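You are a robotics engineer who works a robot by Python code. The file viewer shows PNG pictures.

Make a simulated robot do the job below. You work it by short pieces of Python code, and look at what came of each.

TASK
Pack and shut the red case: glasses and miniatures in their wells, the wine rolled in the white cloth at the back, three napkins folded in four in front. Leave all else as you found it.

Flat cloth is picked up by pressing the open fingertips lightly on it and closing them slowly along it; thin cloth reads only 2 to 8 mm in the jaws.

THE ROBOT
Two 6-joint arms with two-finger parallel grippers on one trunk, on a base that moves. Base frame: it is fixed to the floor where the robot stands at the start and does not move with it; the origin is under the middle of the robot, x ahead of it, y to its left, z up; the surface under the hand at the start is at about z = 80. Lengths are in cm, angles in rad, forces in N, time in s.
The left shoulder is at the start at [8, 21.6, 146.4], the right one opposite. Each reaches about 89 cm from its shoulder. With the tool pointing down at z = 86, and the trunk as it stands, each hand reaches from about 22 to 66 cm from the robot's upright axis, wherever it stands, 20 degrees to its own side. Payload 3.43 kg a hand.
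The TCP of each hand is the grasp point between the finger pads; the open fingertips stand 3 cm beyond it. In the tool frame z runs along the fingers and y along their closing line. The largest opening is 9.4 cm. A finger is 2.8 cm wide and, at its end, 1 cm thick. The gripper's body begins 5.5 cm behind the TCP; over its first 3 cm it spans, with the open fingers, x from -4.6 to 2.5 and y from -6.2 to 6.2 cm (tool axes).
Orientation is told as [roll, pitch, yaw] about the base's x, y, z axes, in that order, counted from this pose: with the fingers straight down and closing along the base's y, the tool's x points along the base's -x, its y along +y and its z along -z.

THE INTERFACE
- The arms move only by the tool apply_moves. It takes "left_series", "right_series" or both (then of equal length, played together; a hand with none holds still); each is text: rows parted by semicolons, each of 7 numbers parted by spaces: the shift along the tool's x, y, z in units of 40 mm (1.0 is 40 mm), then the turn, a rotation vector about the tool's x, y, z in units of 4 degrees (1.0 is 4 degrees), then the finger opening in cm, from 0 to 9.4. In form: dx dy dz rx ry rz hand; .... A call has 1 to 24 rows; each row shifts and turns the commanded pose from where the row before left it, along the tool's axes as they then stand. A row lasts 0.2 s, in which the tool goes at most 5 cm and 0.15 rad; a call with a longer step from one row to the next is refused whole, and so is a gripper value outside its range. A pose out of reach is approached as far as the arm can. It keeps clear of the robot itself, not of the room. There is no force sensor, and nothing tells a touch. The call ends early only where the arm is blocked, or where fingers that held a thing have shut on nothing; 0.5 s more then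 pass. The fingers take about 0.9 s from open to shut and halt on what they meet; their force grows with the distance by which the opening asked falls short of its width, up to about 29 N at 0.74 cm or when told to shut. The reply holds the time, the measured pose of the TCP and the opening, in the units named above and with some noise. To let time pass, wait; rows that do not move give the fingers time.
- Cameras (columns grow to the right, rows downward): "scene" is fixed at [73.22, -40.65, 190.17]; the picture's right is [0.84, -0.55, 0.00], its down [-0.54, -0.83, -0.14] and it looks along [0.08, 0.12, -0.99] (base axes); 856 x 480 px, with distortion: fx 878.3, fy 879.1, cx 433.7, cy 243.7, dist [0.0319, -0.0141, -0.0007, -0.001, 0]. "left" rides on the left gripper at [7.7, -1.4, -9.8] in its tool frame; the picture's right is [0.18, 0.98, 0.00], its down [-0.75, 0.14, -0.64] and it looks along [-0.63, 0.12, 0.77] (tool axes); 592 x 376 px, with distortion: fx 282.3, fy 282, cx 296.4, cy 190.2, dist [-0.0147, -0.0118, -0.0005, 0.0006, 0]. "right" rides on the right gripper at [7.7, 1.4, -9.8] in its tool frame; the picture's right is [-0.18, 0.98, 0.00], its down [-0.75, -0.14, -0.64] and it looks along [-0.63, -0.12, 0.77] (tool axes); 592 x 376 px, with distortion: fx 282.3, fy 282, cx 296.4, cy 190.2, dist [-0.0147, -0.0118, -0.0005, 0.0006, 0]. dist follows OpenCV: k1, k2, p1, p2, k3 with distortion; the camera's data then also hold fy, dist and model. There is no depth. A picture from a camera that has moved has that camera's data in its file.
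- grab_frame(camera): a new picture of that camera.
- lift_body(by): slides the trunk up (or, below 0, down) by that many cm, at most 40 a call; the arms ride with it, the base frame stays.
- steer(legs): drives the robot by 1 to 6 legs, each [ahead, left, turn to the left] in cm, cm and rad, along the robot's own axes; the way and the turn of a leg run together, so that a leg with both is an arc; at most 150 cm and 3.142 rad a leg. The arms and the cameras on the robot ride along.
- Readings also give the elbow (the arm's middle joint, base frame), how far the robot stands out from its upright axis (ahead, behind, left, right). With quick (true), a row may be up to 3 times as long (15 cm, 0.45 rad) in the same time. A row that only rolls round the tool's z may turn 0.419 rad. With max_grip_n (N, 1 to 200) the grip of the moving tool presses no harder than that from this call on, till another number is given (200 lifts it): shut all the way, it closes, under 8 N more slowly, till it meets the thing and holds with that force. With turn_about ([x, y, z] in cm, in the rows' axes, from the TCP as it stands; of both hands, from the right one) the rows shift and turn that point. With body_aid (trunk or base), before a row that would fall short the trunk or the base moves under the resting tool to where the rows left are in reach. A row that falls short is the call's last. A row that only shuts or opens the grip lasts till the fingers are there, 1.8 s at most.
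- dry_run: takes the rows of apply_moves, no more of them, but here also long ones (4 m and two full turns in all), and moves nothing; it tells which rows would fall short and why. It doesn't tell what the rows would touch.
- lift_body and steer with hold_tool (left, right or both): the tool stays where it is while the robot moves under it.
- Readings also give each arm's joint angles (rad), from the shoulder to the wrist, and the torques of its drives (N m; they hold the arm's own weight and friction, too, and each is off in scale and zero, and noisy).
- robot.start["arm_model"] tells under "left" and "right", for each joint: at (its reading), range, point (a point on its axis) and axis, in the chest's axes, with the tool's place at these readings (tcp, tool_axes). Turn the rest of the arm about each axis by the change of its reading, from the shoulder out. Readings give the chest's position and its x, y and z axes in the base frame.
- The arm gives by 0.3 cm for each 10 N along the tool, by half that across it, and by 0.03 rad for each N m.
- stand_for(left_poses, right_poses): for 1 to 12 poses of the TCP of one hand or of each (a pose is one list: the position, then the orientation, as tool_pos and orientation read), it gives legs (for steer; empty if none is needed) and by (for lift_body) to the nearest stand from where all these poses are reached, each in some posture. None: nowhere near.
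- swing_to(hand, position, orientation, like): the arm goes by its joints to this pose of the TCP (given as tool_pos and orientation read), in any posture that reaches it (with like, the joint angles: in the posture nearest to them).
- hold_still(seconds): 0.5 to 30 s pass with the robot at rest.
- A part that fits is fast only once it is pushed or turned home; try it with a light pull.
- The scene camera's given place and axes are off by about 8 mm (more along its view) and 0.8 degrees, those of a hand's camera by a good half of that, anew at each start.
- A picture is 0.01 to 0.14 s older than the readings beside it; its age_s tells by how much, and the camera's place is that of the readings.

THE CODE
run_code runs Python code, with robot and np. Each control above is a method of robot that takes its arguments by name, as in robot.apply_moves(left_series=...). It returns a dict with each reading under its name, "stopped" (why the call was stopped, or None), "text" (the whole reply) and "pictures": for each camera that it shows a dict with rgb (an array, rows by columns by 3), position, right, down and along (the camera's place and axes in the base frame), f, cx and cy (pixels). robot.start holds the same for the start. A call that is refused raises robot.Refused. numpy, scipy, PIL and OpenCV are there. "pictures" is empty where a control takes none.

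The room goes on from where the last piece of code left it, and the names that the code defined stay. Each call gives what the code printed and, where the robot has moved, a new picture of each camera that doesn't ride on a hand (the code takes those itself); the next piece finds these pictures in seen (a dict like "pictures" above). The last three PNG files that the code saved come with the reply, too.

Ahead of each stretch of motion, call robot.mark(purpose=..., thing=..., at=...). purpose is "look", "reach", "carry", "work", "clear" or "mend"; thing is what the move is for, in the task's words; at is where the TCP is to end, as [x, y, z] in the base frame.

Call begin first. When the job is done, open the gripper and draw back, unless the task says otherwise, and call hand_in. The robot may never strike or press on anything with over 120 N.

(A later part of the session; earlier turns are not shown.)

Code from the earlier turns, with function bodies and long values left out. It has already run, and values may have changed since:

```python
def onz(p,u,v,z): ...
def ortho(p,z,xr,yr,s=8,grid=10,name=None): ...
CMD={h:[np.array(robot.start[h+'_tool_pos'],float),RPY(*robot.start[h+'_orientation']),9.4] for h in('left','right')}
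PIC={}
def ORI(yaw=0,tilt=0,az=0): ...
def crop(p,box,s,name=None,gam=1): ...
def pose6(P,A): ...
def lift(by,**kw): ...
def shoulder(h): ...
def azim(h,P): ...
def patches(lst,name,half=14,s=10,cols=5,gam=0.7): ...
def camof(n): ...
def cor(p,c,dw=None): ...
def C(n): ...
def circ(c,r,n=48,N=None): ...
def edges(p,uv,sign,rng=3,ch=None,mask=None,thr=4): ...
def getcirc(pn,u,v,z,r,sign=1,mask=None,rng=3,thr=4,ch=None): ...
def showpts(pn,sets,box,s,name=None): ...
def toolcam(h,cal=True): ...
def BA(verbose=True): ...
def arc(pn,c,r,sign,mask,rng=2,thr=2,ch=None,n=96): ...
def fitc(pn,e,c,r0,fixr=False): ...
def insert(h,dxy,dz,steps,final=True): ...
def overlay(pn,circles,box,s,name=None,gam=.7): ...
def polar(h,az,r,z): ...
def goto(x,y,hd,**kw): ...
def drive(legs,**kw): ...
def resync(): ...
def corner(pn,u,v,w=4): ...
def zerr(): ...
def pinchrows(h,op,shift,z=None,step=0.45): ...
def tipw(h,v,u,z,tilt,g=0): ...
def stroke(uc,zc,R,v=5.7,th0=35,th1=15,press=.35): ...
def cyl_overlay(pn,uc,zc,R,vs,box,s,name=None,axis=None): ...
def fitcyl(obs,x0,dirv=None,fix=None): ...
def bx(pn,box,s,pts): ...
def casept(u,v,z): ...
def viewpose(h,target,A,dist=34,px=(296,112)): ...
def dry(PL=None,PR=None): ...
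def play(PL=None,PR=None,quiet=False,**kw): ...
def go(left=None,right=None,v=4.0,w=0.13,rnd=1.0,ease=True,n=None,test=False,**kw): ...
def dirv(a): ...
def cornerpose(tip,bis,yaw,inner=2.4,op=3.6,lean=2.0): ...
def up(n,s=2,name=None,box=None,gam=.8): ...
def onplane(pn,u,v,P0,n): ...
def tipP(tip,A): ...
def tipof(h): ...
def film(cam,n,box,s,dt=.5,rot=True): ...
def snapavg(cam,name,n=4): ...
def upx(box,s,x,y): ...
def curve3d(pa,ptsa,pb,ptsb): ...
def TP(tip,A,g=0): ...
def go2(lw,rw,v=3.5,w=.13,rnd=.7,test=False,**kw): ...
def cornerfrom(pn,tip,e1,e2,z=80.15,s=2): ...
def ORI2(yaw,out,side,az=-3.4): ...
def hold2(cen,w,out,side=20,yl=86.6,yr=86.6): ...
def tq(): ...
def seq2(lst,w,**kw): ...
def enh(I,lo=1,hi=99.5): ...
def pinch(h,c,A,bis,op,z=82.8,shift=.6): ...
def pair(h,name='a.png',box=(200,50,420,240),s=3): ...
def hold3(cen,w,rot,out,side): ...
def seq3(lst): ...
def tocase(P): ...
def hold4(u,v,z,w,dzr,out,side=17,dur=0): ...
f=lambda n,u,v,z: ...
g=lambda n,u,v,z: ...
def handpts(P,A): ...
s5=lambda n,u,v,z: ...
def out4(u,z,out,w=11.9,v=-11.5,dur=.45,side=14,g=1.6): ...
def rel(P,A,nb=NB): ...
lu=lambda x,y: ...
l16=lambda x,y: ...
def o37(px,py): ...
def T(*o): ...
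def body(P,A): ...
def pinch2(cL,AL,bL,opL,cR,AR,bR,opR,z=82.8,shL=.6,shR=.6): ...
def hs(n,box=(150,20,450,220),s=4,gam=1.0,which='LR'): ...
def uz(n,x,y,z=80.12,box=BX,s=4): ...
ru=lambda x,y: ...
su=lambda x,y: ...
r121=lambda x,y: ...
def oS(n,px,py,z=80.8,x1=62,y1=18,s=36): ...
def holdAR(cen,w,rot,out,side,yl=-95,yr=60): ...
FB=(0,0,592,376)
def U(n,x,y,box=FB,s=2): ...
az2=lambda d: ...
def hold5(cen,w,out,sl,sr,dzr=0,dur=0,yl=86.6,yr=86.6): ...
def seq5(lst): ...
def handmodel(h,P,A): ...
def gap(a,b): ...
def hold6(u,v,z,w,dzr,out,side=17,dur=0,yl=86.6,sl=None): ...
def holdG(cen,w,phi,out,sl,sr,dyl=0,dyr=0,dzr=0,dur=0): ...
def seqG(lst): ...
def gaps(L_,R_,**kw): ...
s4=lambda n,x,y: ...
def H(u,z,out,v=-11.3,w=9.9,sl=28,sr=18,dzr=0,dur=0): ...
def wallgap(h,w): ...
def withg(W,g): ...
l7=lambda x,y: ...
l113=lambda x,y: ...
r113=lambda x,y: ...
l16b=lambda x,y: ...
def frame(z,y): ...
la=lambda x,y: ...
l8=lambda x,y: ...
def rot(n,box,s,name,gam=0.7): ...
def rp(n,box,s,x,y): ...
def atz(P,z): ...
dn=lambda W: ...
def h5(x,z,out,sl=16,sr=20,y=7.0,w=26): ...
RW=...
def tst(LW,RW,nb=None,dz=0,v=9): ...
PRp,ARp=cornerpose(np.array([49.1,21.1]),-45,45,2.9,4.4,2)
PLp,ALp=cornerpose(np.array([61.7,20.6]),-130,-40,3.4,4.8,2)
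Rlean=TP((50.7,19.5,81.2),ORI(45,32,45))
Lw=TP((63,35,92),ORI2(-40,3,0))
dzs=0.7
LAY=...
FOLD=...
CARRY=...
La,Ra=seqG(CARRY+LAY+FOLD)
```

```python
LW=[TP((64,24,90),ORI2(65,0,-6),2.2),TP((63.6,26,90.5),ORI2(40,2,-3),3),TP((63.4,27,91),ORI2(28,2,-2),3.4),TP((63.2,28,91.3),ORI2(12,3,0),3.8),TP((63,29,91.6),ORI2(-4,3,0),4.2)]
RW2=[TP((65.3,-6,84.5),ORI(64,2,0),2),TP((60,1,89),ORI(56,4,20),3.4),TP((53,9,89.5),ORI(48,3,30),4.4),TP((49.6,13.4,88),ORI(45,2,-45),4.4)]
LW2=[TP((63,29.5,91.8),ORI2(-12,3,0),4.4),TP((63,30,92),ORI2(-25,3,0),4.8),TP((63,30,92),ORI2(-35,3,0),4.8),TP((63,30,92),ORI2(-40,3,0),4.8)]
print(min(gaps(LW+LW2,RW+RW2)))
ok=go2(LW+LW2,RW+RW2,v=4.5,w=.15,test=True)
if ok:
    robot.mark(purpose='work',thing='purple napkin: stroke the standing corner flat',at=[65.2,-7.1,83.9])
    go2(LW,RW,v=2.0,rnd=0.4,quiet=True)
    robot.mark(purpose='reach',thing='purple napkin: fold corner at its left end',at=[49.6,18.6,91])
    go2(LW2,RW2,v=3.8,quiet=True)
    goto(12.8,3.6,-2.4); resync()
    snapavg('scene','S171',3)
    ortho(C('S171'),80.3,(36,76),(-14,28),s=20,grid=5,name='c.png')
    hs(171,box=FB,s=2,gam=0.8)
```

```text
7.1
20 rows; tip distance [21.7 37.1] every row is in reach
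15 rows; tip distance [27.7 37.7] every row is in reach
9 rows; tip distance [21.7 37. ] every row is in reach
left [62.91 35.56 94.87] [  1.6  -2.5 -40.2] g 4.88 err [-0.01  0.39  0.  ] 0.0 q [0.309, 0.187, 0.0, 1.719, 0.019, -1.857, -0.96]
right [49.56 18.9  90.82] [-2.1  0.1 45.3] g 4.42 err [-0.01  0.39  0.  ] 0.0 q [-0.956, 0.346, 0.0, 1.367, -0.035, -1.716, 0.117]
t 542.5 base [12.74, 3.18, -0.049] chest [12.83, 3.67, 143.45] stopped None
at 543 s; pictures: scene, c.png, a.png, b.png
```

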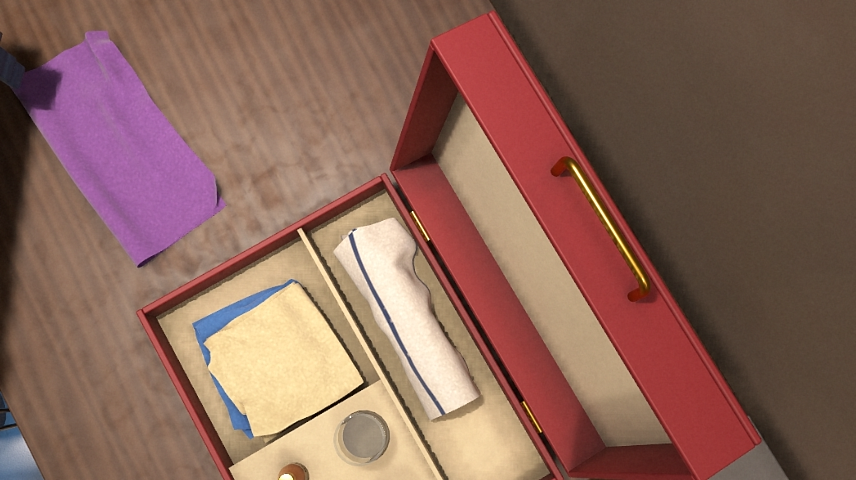

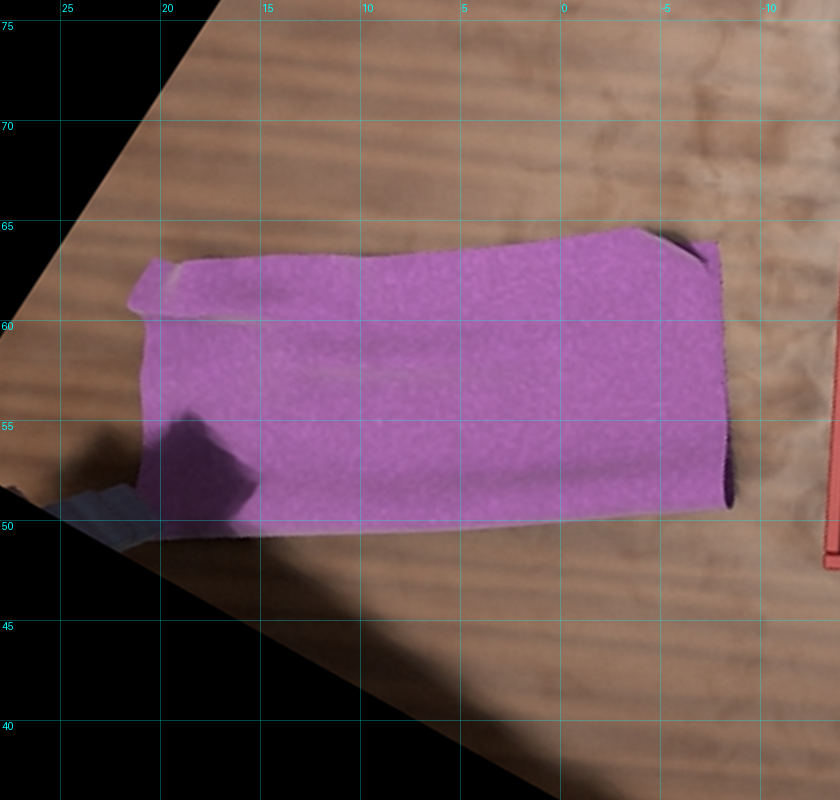

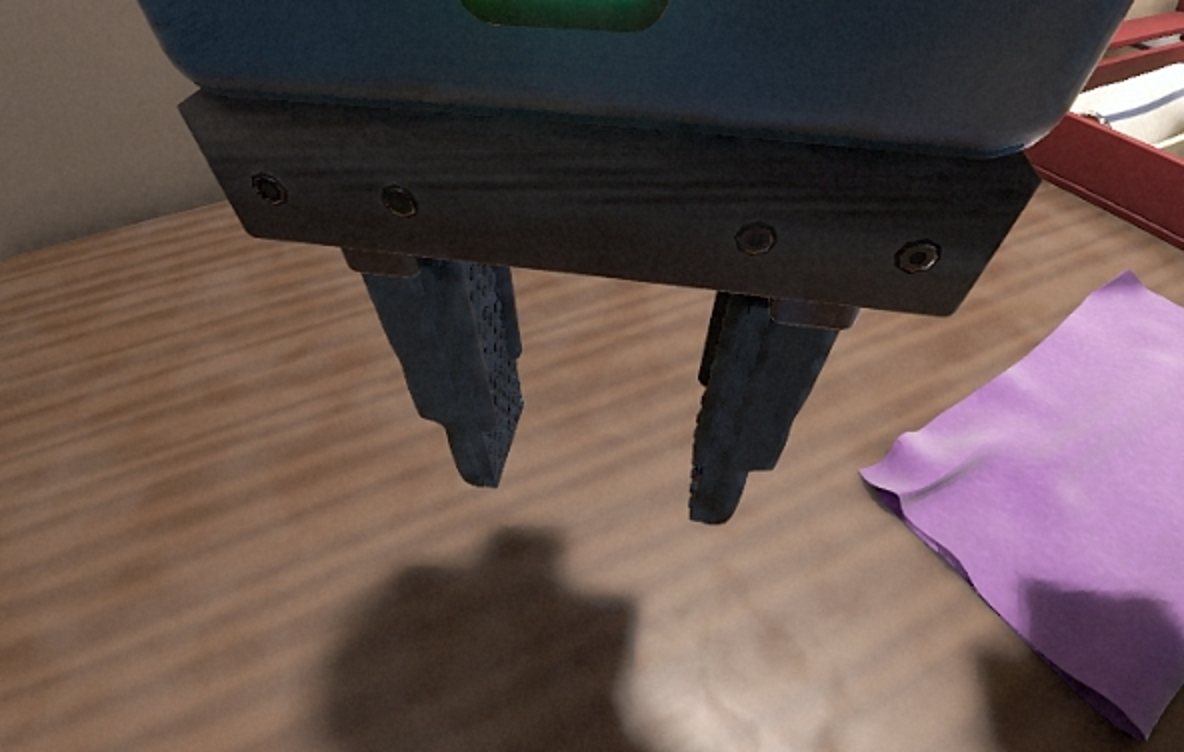

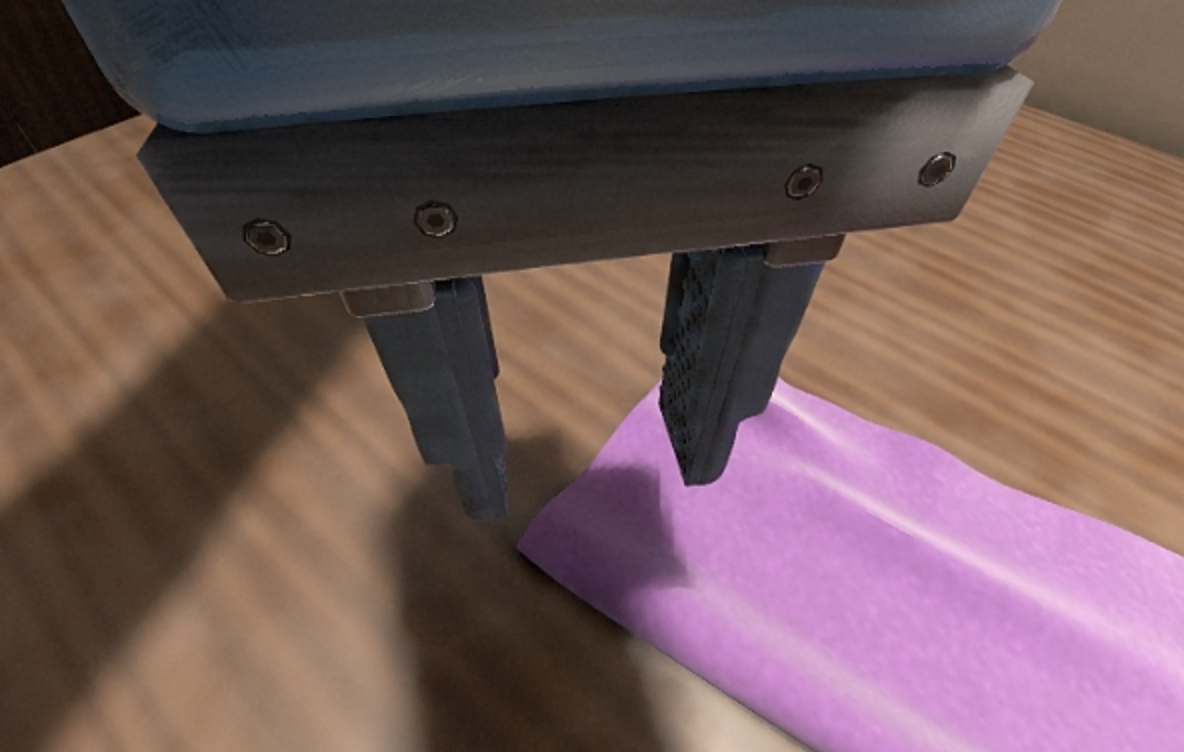

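```python
T(U('L171',1145,738),U('R171',517,548))
print(np.round(onz(*U('R171',517,548),81),1),np.round(onz(*U('R171',517,548),80.3),1))
rot('L171',(410,200,520,310),9,'a.png',0.7)
rot('L171',(490,280,592,376),9,'b.png',0.6)
sx=lambda x,y:(C('S171'),)+upx((60,15,140,95),12,x,y)
T(U('L171',859,472),sx(570,190))
T(U('L171',905,433),sx(620,315))
```

```text
[48.73 20.95 80.63] [0.09, 0.09]
[48.5 20.9 81. ] [48.7 21.1 80.3]
[60.56 18.08 77.57] [2.81, 2.81]
[60.65 17.39 81.21] [2.09, 2.09]
at 543 s; pictures: a.png, b.png
```

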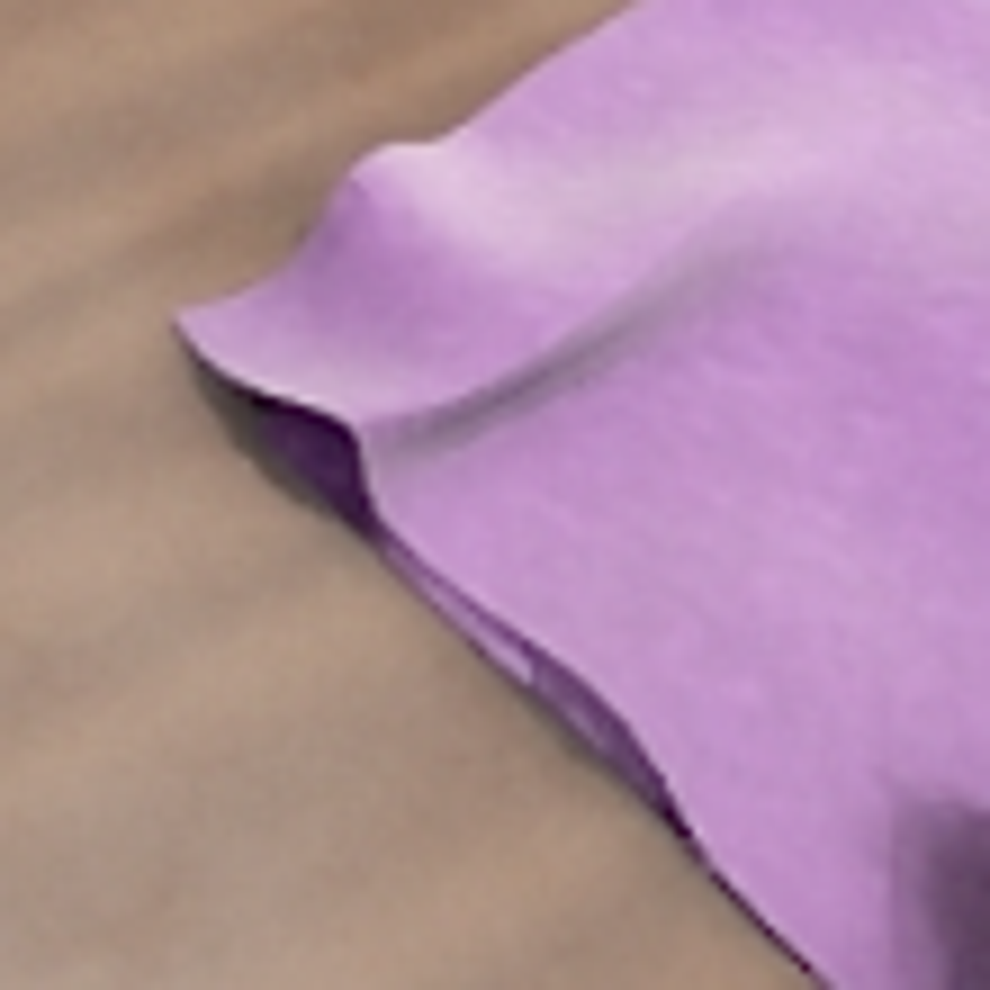

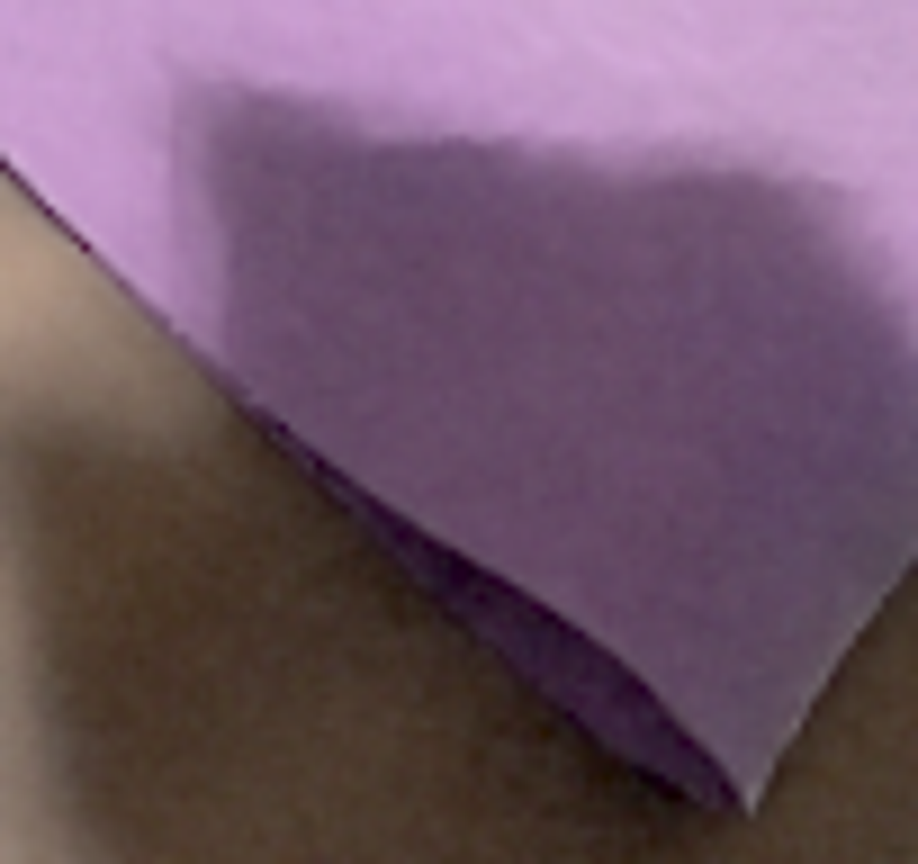

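```python
bb=(410,200,520,310)
print('top',np.round(onz(*rp('L171',bb,9,175,318),80.6),1),'low',np.round(onz(*rp('L171',bb,9,240,405),80.12),1),'low2',np.round(onz(*rp('L171',bb,9,380,545),80.12),1))
PRp,ARp=cornerpose(np.array([48.75,21.0]),-44,46,3.0,4.4,2)
robot.mark(purpose='reach',thing='purple napkin: fold corner',at=[float(PRp[0]),float(PRp[1]),82.75])
go(right=[(atz(PRp,86.5),ARp,4.4),(atz(PRp,83.9),ARp,4.4)],v=2.5,quiet=True)
go(right=[(atz(PRp,82.8),ARp,4.4)],v=.5)
hs(172,gam=0.7,which='R')
```

```text
top [62.4 21.2 80.6] low [61.4 21.1 80.1] low2 [59.5 21.1 80.1]
left [62.88 35.2  95.03] [  1.8  -2.5 -40.2] g 4.88 err [-0.03 -0.36  0.16] 0.003 q [0.309, 0.187, 0.0, 1.719, 0.019, -1.855, -0.96]
right [49.25 20.26 83.1 ] [-1.9 -0.1 45.7] g 4.4 err [-0.   -0.26  0.3 ] 0.006 q [-0.981, 0.415, 0.0, 1.012, -0.033, -1.431, 0.143]
t 544.7 base [12.64, 2.91, -0.048] chest [12.73, 3.2, 143.46] stopped None
at 545 s; pictures: scene, b.png
```

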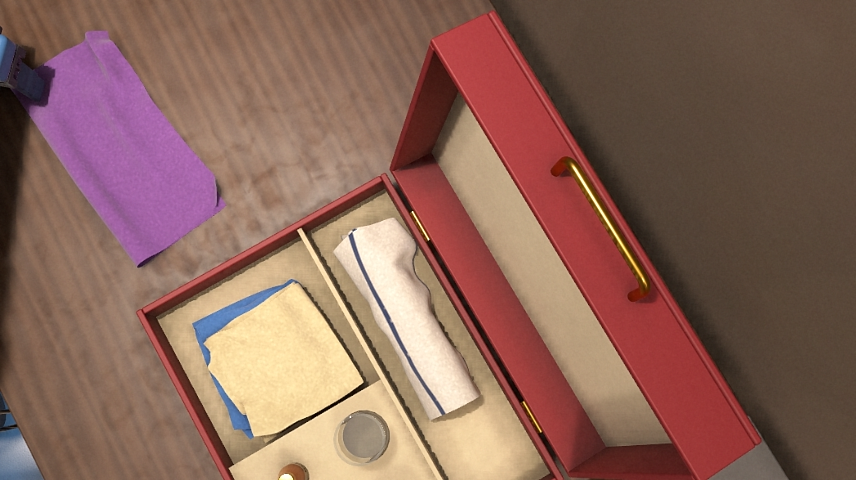

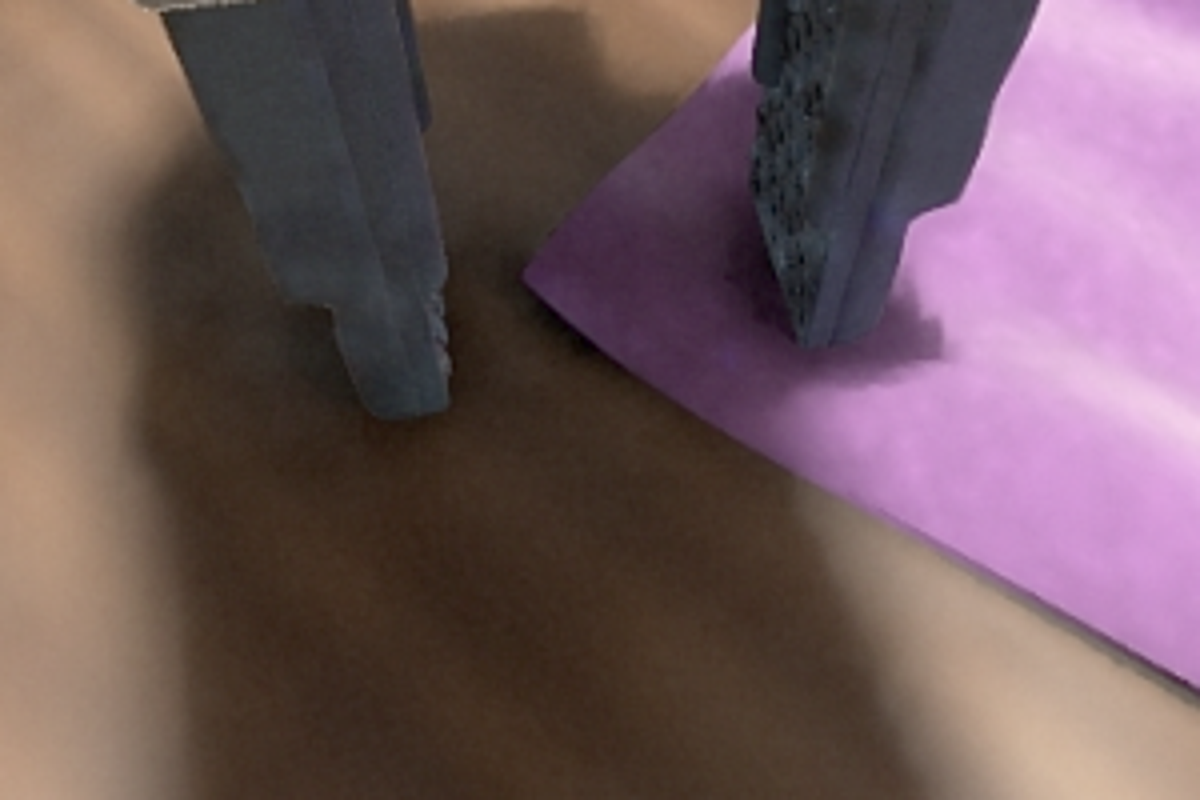

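```python
play(None,pinchrows('right',4.4,dirv(-44)*1.5,82.7))
hs(173,gam=0.7,which='R')
hs(173,box=FB,s=2,gam=0.7,which='L')
```

```text
left [62.84 35.24 95.02] [  1.8  -2.5 -40.2] g 4.88 err [-0.07 -0.32  0.15] 0.003 q [0.309, 0.187, 0.0, 1.719, 0.019, -1.857, -0.96]
right [50.3  19.46 83.14] [-1.9 -0.2 46. ] g 0.36 err [-0.03 -0.02  0.44] 0.004 q [-0.953, 0.41, 0.0, 1.019, -0.033, -1.431, 0.112]
t 547.2 base [12.64, 2.92, -0.048] chest [12.69, 3.25, 143.45] stopped None
at 547 s; pictures: scene, b.png, a.png
```

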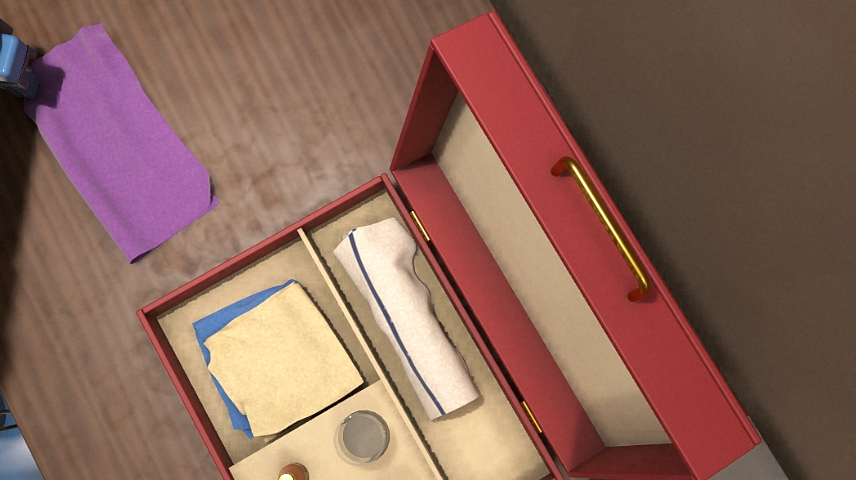

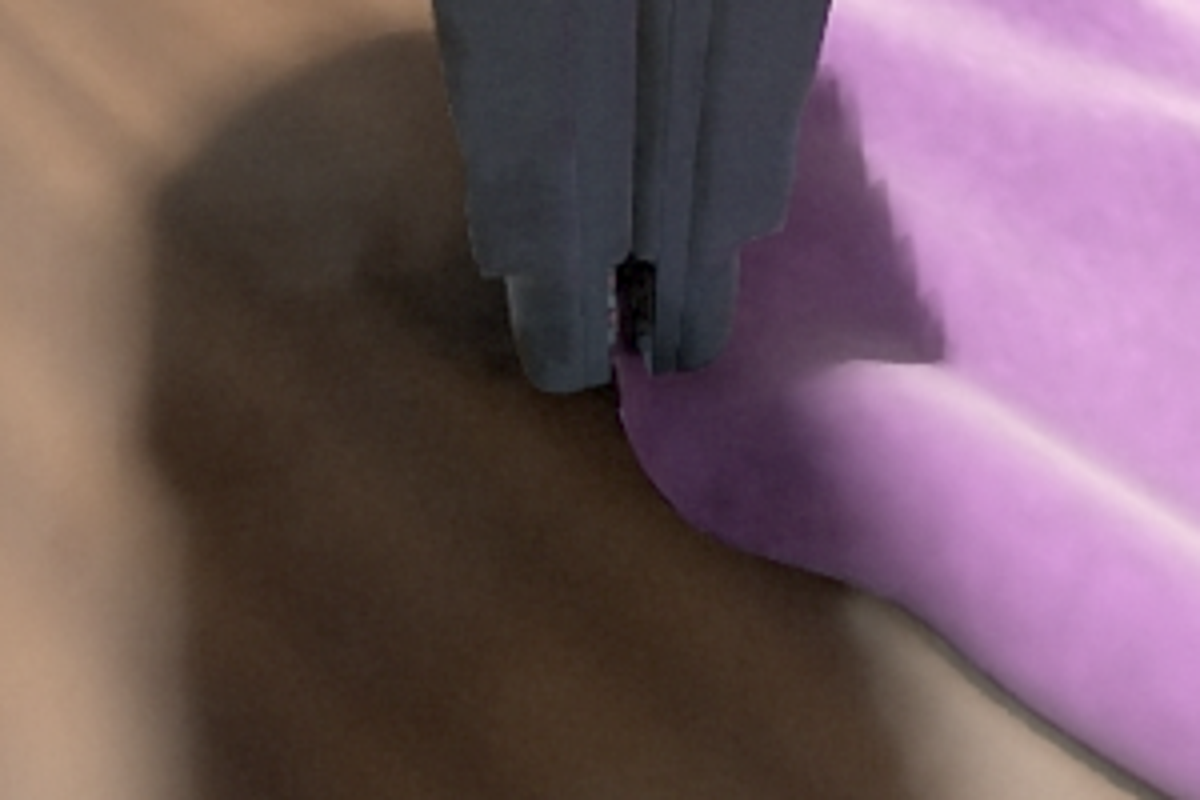

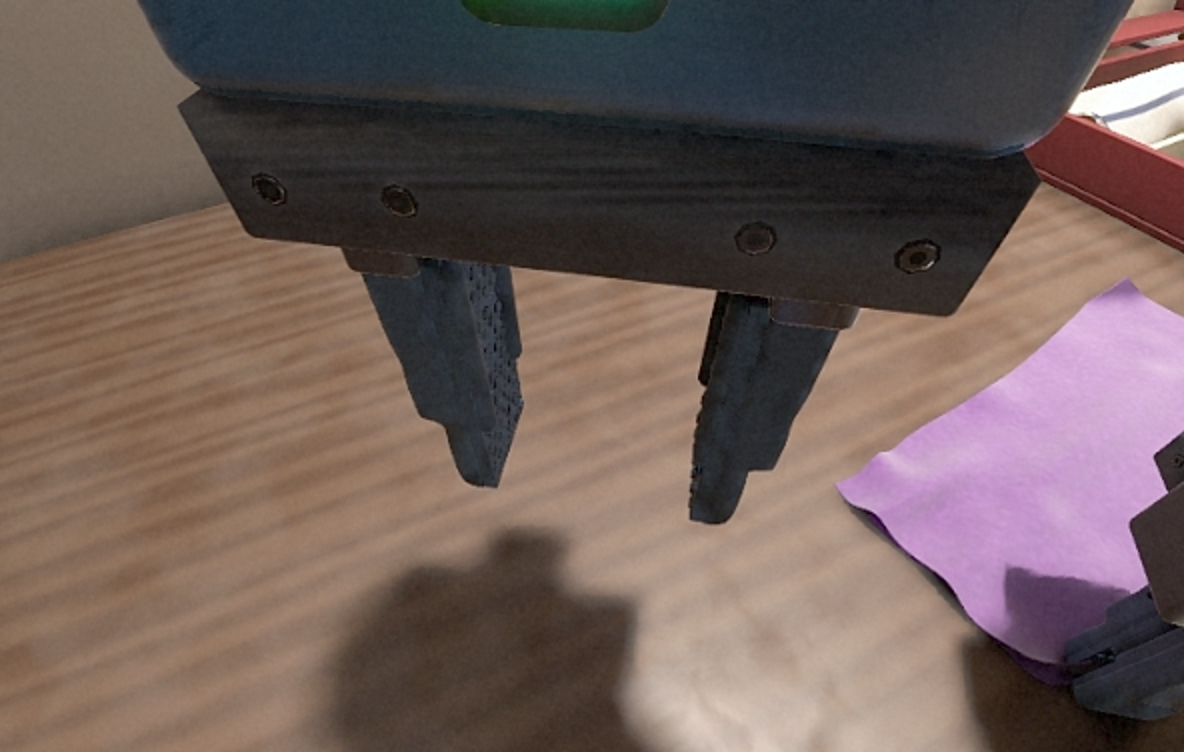

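```python
tr=tipof('right'); print(tr)
Rlean=TP((tr[0],tr[1],81.2),ORI(46,32,46))
tipL=np.array([61.5,22.2])
PLp,ALp=cornerpose(tipL,-130,-40,3.4,4.8,2)
LW=[TP((62.8,32,91),ORI2(-40,3,0),4.8),(atz(PLp,89.5)+[0.3,1,0],ALp,4.8)]
RW=[TP((tr[0],tr[1],81),ORI(46,24,46)),Rlean]
print(gaps(LW+[(atz(PLp,82.8),ALp,4.8)],RW+[Rlean]))
if go2(LW+[(atz(PLp,82.8),ALp,4.8)],RW+[Rlean],v=3,test=True):
    robot.mark(purpose='reach',thing='purple napkin: free corners at its left end',at=[float(PLp[0]),float(PLp[1]),89.5])
    go2(LW,RW,v=3)
    snapavg('scene','S174',3)
    hs(174,gam=0.7,which='L')
    ortho(C('L174'),80.15,(52,68),(14,30),s=55,grid=2,name='b.png')
```

```text
[50.37745948 19.39772333 80.14164684]
[7.4, 8.6, 9.4, 9.6, 8.1, 6.3, 4.9, 4.3, 3.6, 3.4]
11 rows; tip distance [10.8 23.3] every row is in reach
8 rows; tip distance [12.4 23.3] every row is in reach
left [61.24 22.22 89.59] [ -1.8   0.3 -40.1] g 4.88 err [ 0.02 -0.29  0.09] 0.007 q [-0.002, 0.124, 0.0, 1.632, 0.023, -1.777, -0.649]
right [49.33 18.01 83.81] [  0.1 -32.1  45.9] g 0.2 err [ 0.06 -0.24  0.07] 0.002 q [-0.963, 0.031, 0.0, 1.463, -0.075, -0.939, 0.145]
t 549.4 base [12.64, 2.91, -0.048] chest [12.82, 3.28, 143.45] stopped None
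at 549 s; pictures: scene, a.png, b.png
```

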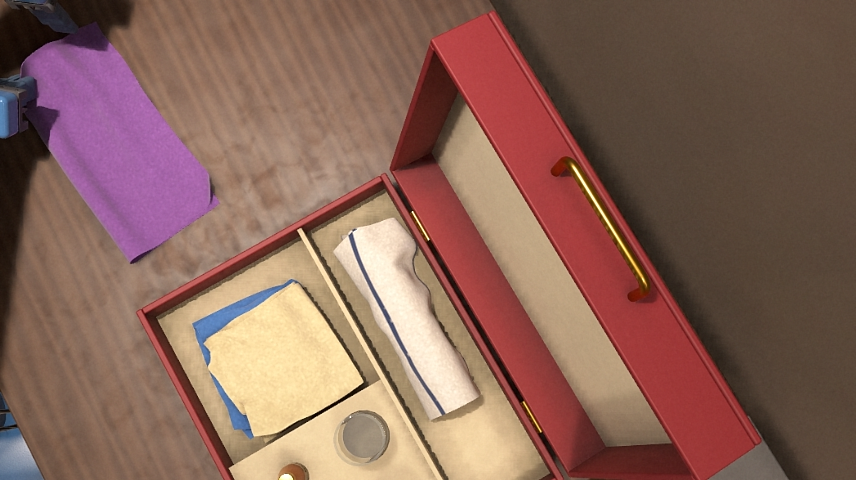

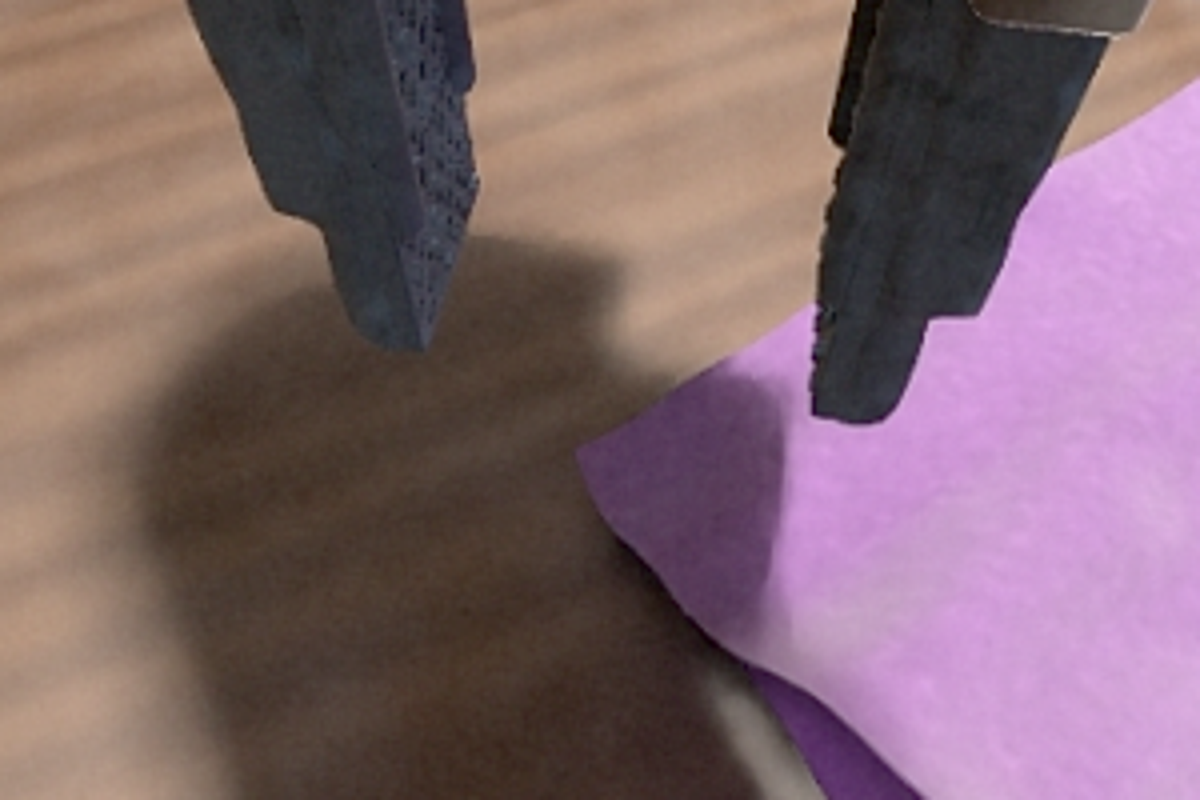

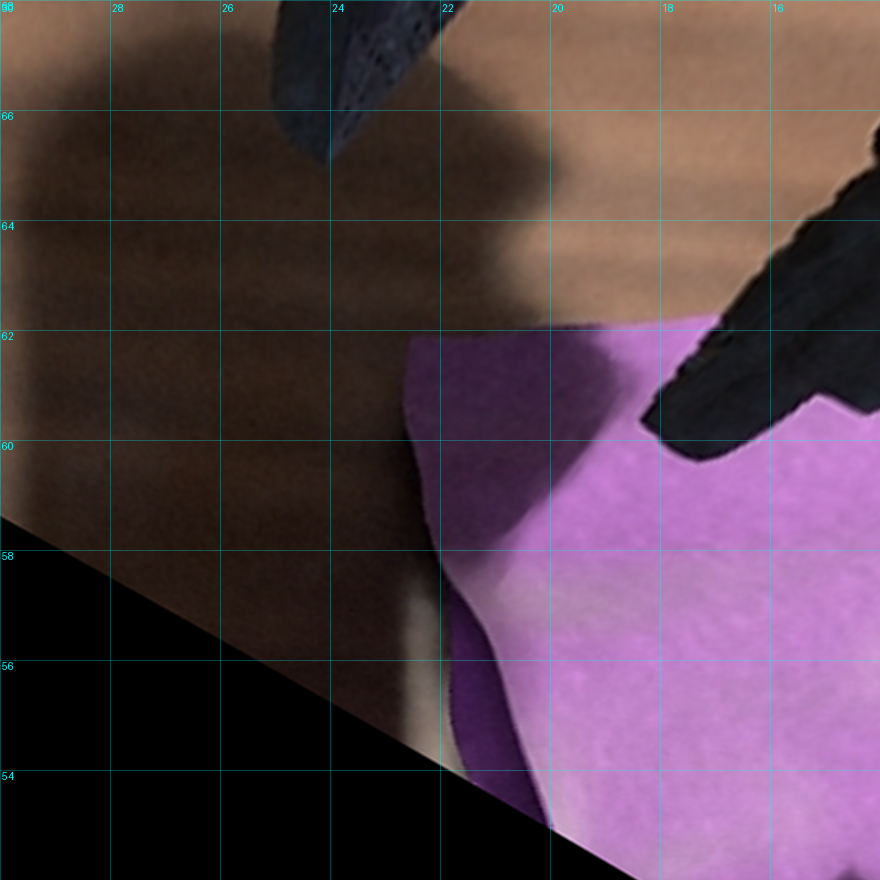

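```python
hs(174,gam=0.6,which='R')
crop(PIC['S174'],(0,10,130,160),7,'a.png',0.7)
rot('L174',(300,230,592,376),4,'c.png',0.6)
```

```text
at 549 s; pictures: b.png, a.png, c.png
```

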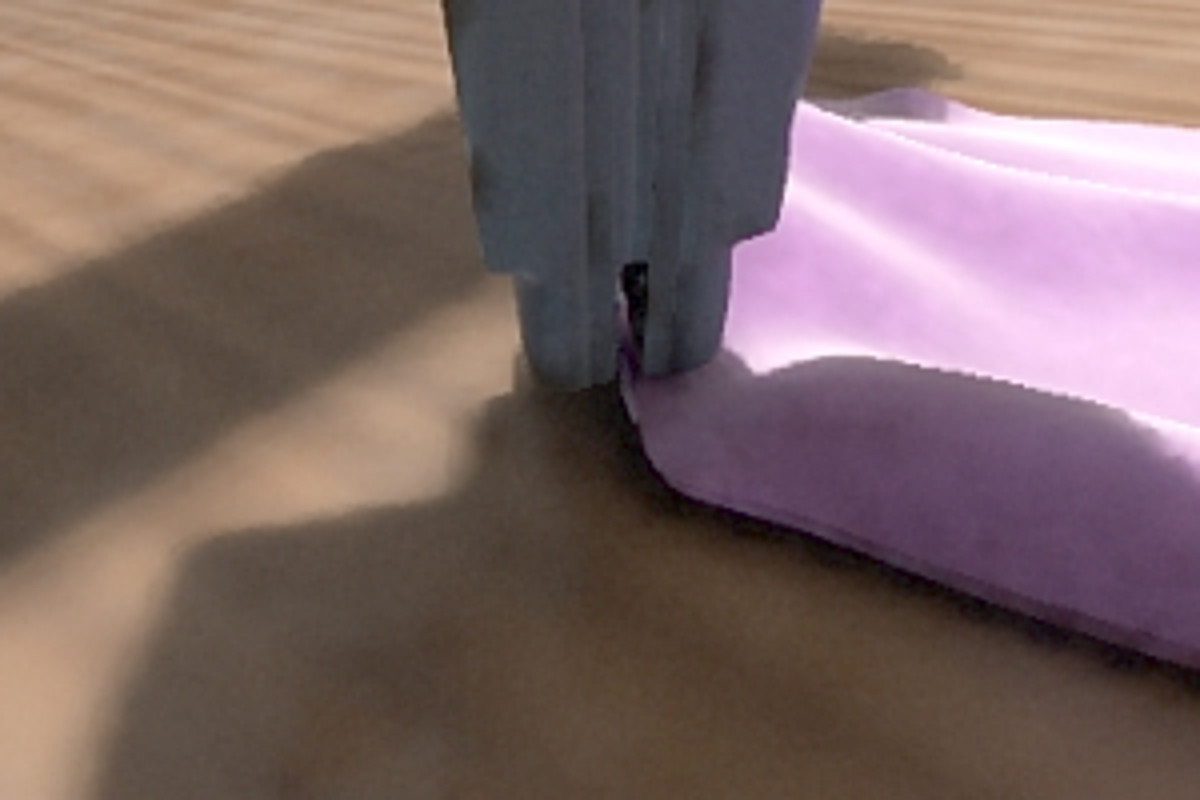

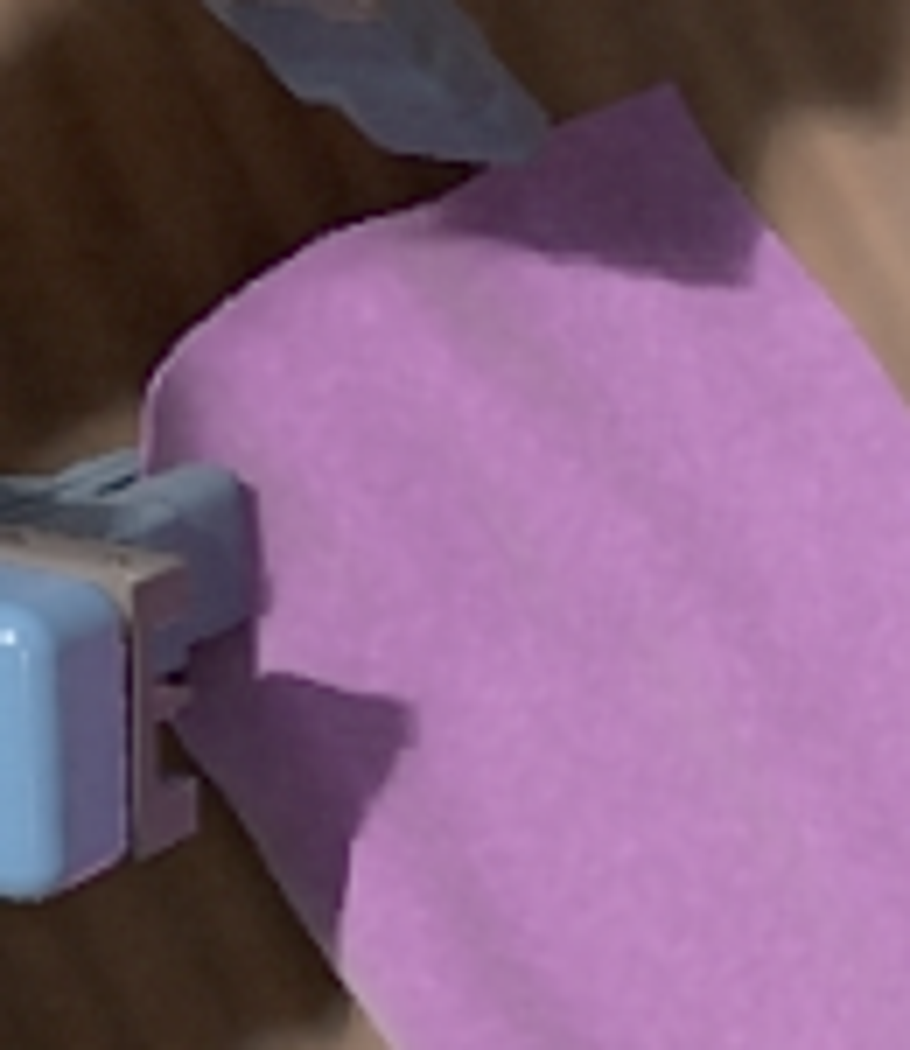

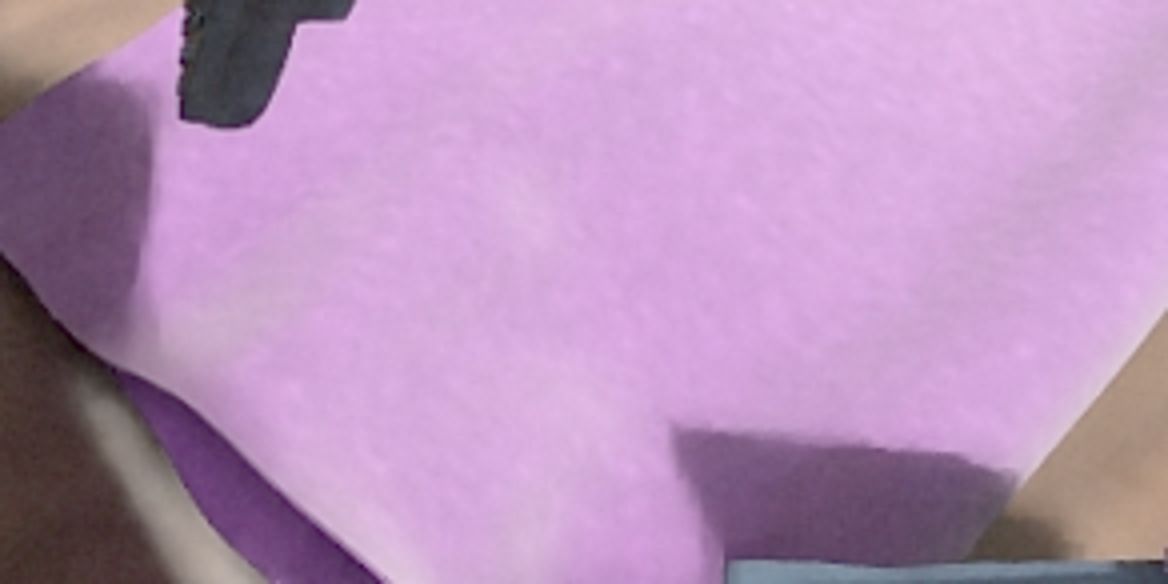

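```python
PLp,ALp=cornerpose(np.array([60.9,22.05]),-128,-38,3.3,5.2,2)
PLe=atz(PLp,82.7)+dirv(-128)*2.1
Rl=tuple(CMD['right'])
print(gap((PLe,ALp,0),Rl),np.round(PLe+3*ALp[:,2],1))
print(dry([(atz(PLp,85),ALp,5.2),(atz(PLp,82.8),ALp,5.2),(PLe,ALp,0)],[Rl]*3))
```

```text
1.2 [59.2 19.8 79.7]
every row is in reach
at 549 s; pictures: scene
```

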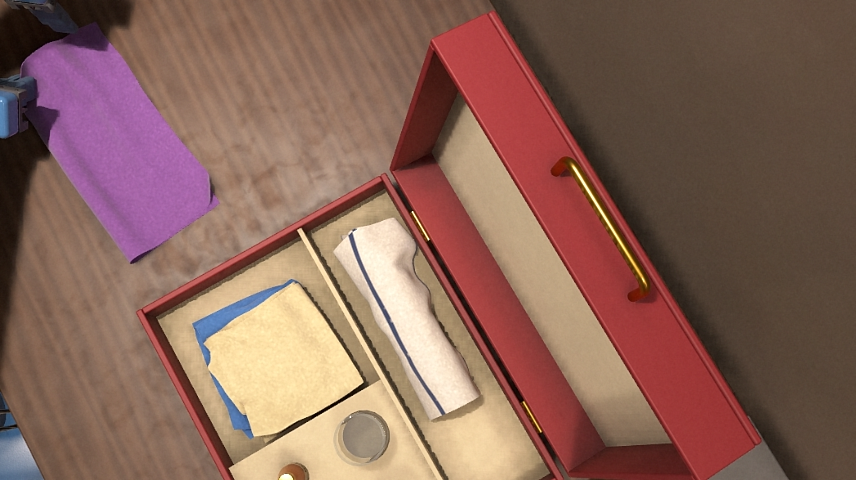

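```python
for t in (38,36,34):
    Rl2=TP((tr[0],tr[1],81.35),ORI(46,t,40))
    txt=dry([(atz(PLp,85),ALp,5.2),(atz(PLp,82.8),ALp,5.2),(PLe,ALp,0)],[Rl2]*3); print(t,gap((PLe,ALp,0),Rl2),txt[:100])
    if 'fall short' not in txt: break
assert 'fall short' not in txt
go2([(atz(PLp,86.5),ALp,5.2),(atz(PLp,83.9),ALp,5.2)],[Rl2,Rl2],v=2.5,quiet=True)
go(left=[(atz(PLp,82.78),ALp,5.2)],v=.5)
hs(175,gam=0.6,which='L')
```

```text
38 2.2 every row is in reach
4 rows; tip distance [10.3 11.7] every row is in reach
left [60.53 21.3  83.1 ] [ -1.7   0.1 -37.9] g 5.18 err [-0.   -0.28  0.32] 0.006 q [-0.024, 0.112, 0.0, 1.442, 0.024, -1.571, -0.593]
right [48.87 17.91 83.79] [ -4.6 -37.9  47.4] g 0.2 err [-0.09 -0.3   0.08] 0.004 q [-1.016, -0.01, 0.0, 1.468, -0.23, -0.824, 0.276]
t 551.5 base [12.64, 2.91, -0.048] chest [12.68, 3.23, 143.46] stopped None
at 552 s; pictures: scene, a.png
```

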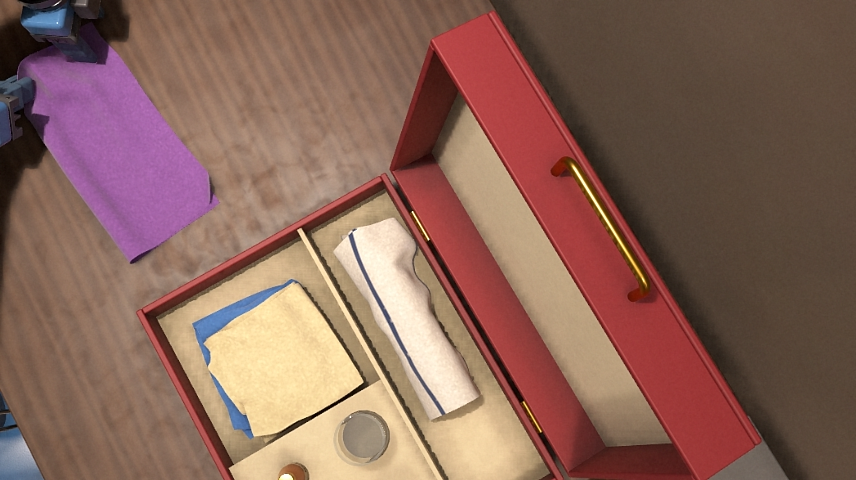

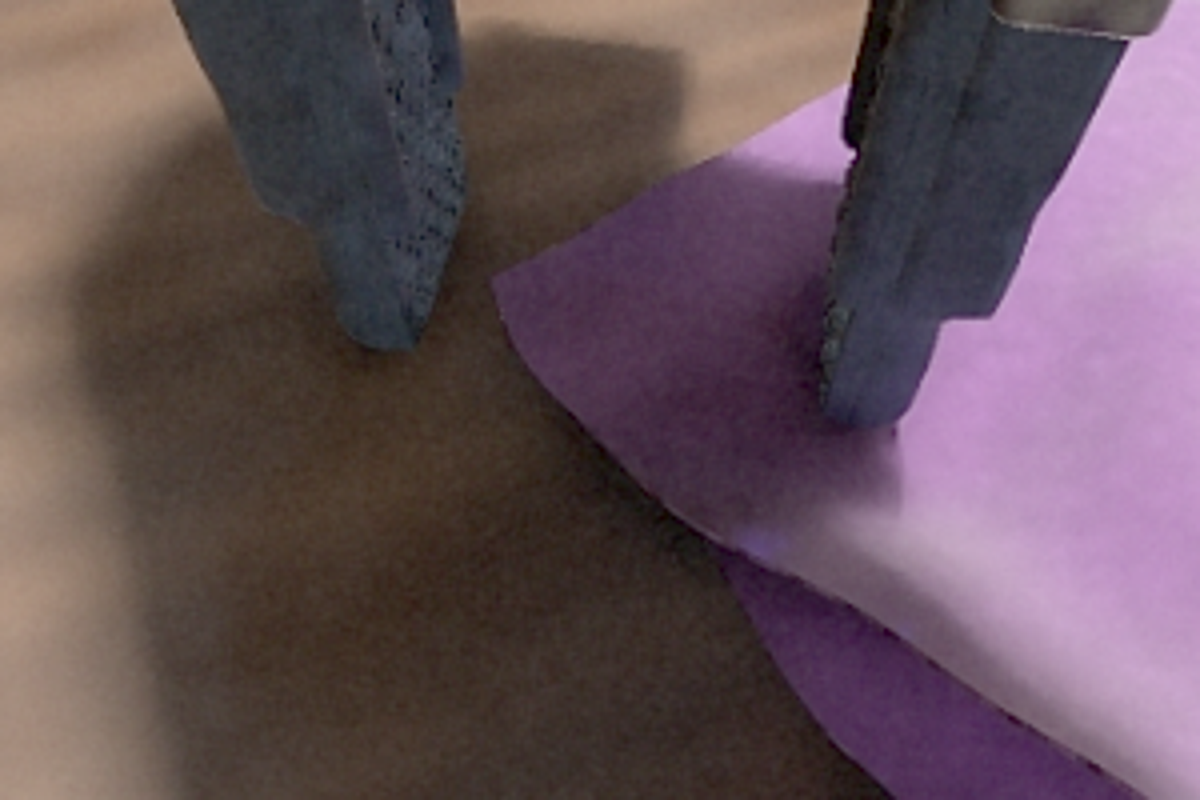

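```python
play(pinchrows('left',5.2,dirv(-128)*2.1,82.68),None)
hs(176,gam=0.6)
```

```text
left [59.42 19.74 83.15] [ -1.8  -0.2 -38.1] g 0.28 err [ 0.18 -0.19  0.47] 0.006 q [-0.065, 0.08, 0.0, 1.482, 0.03, -1.574, -0.557]
right [48.9  17.92 83.79] [ -4.6 -37.9  47.4] g 0.2 err [-0.06 -0.29  0.08] 0.004 q [-1.016, -0.01, 0.0, 1.47, -0.23, -0.824, 0.276]
t 554.4 base [12.64, 2.92, -0.048] chest [12.73, 3.23, 143.45] stopped None
at 554 s; pictures: scene, a.png, b.png
```

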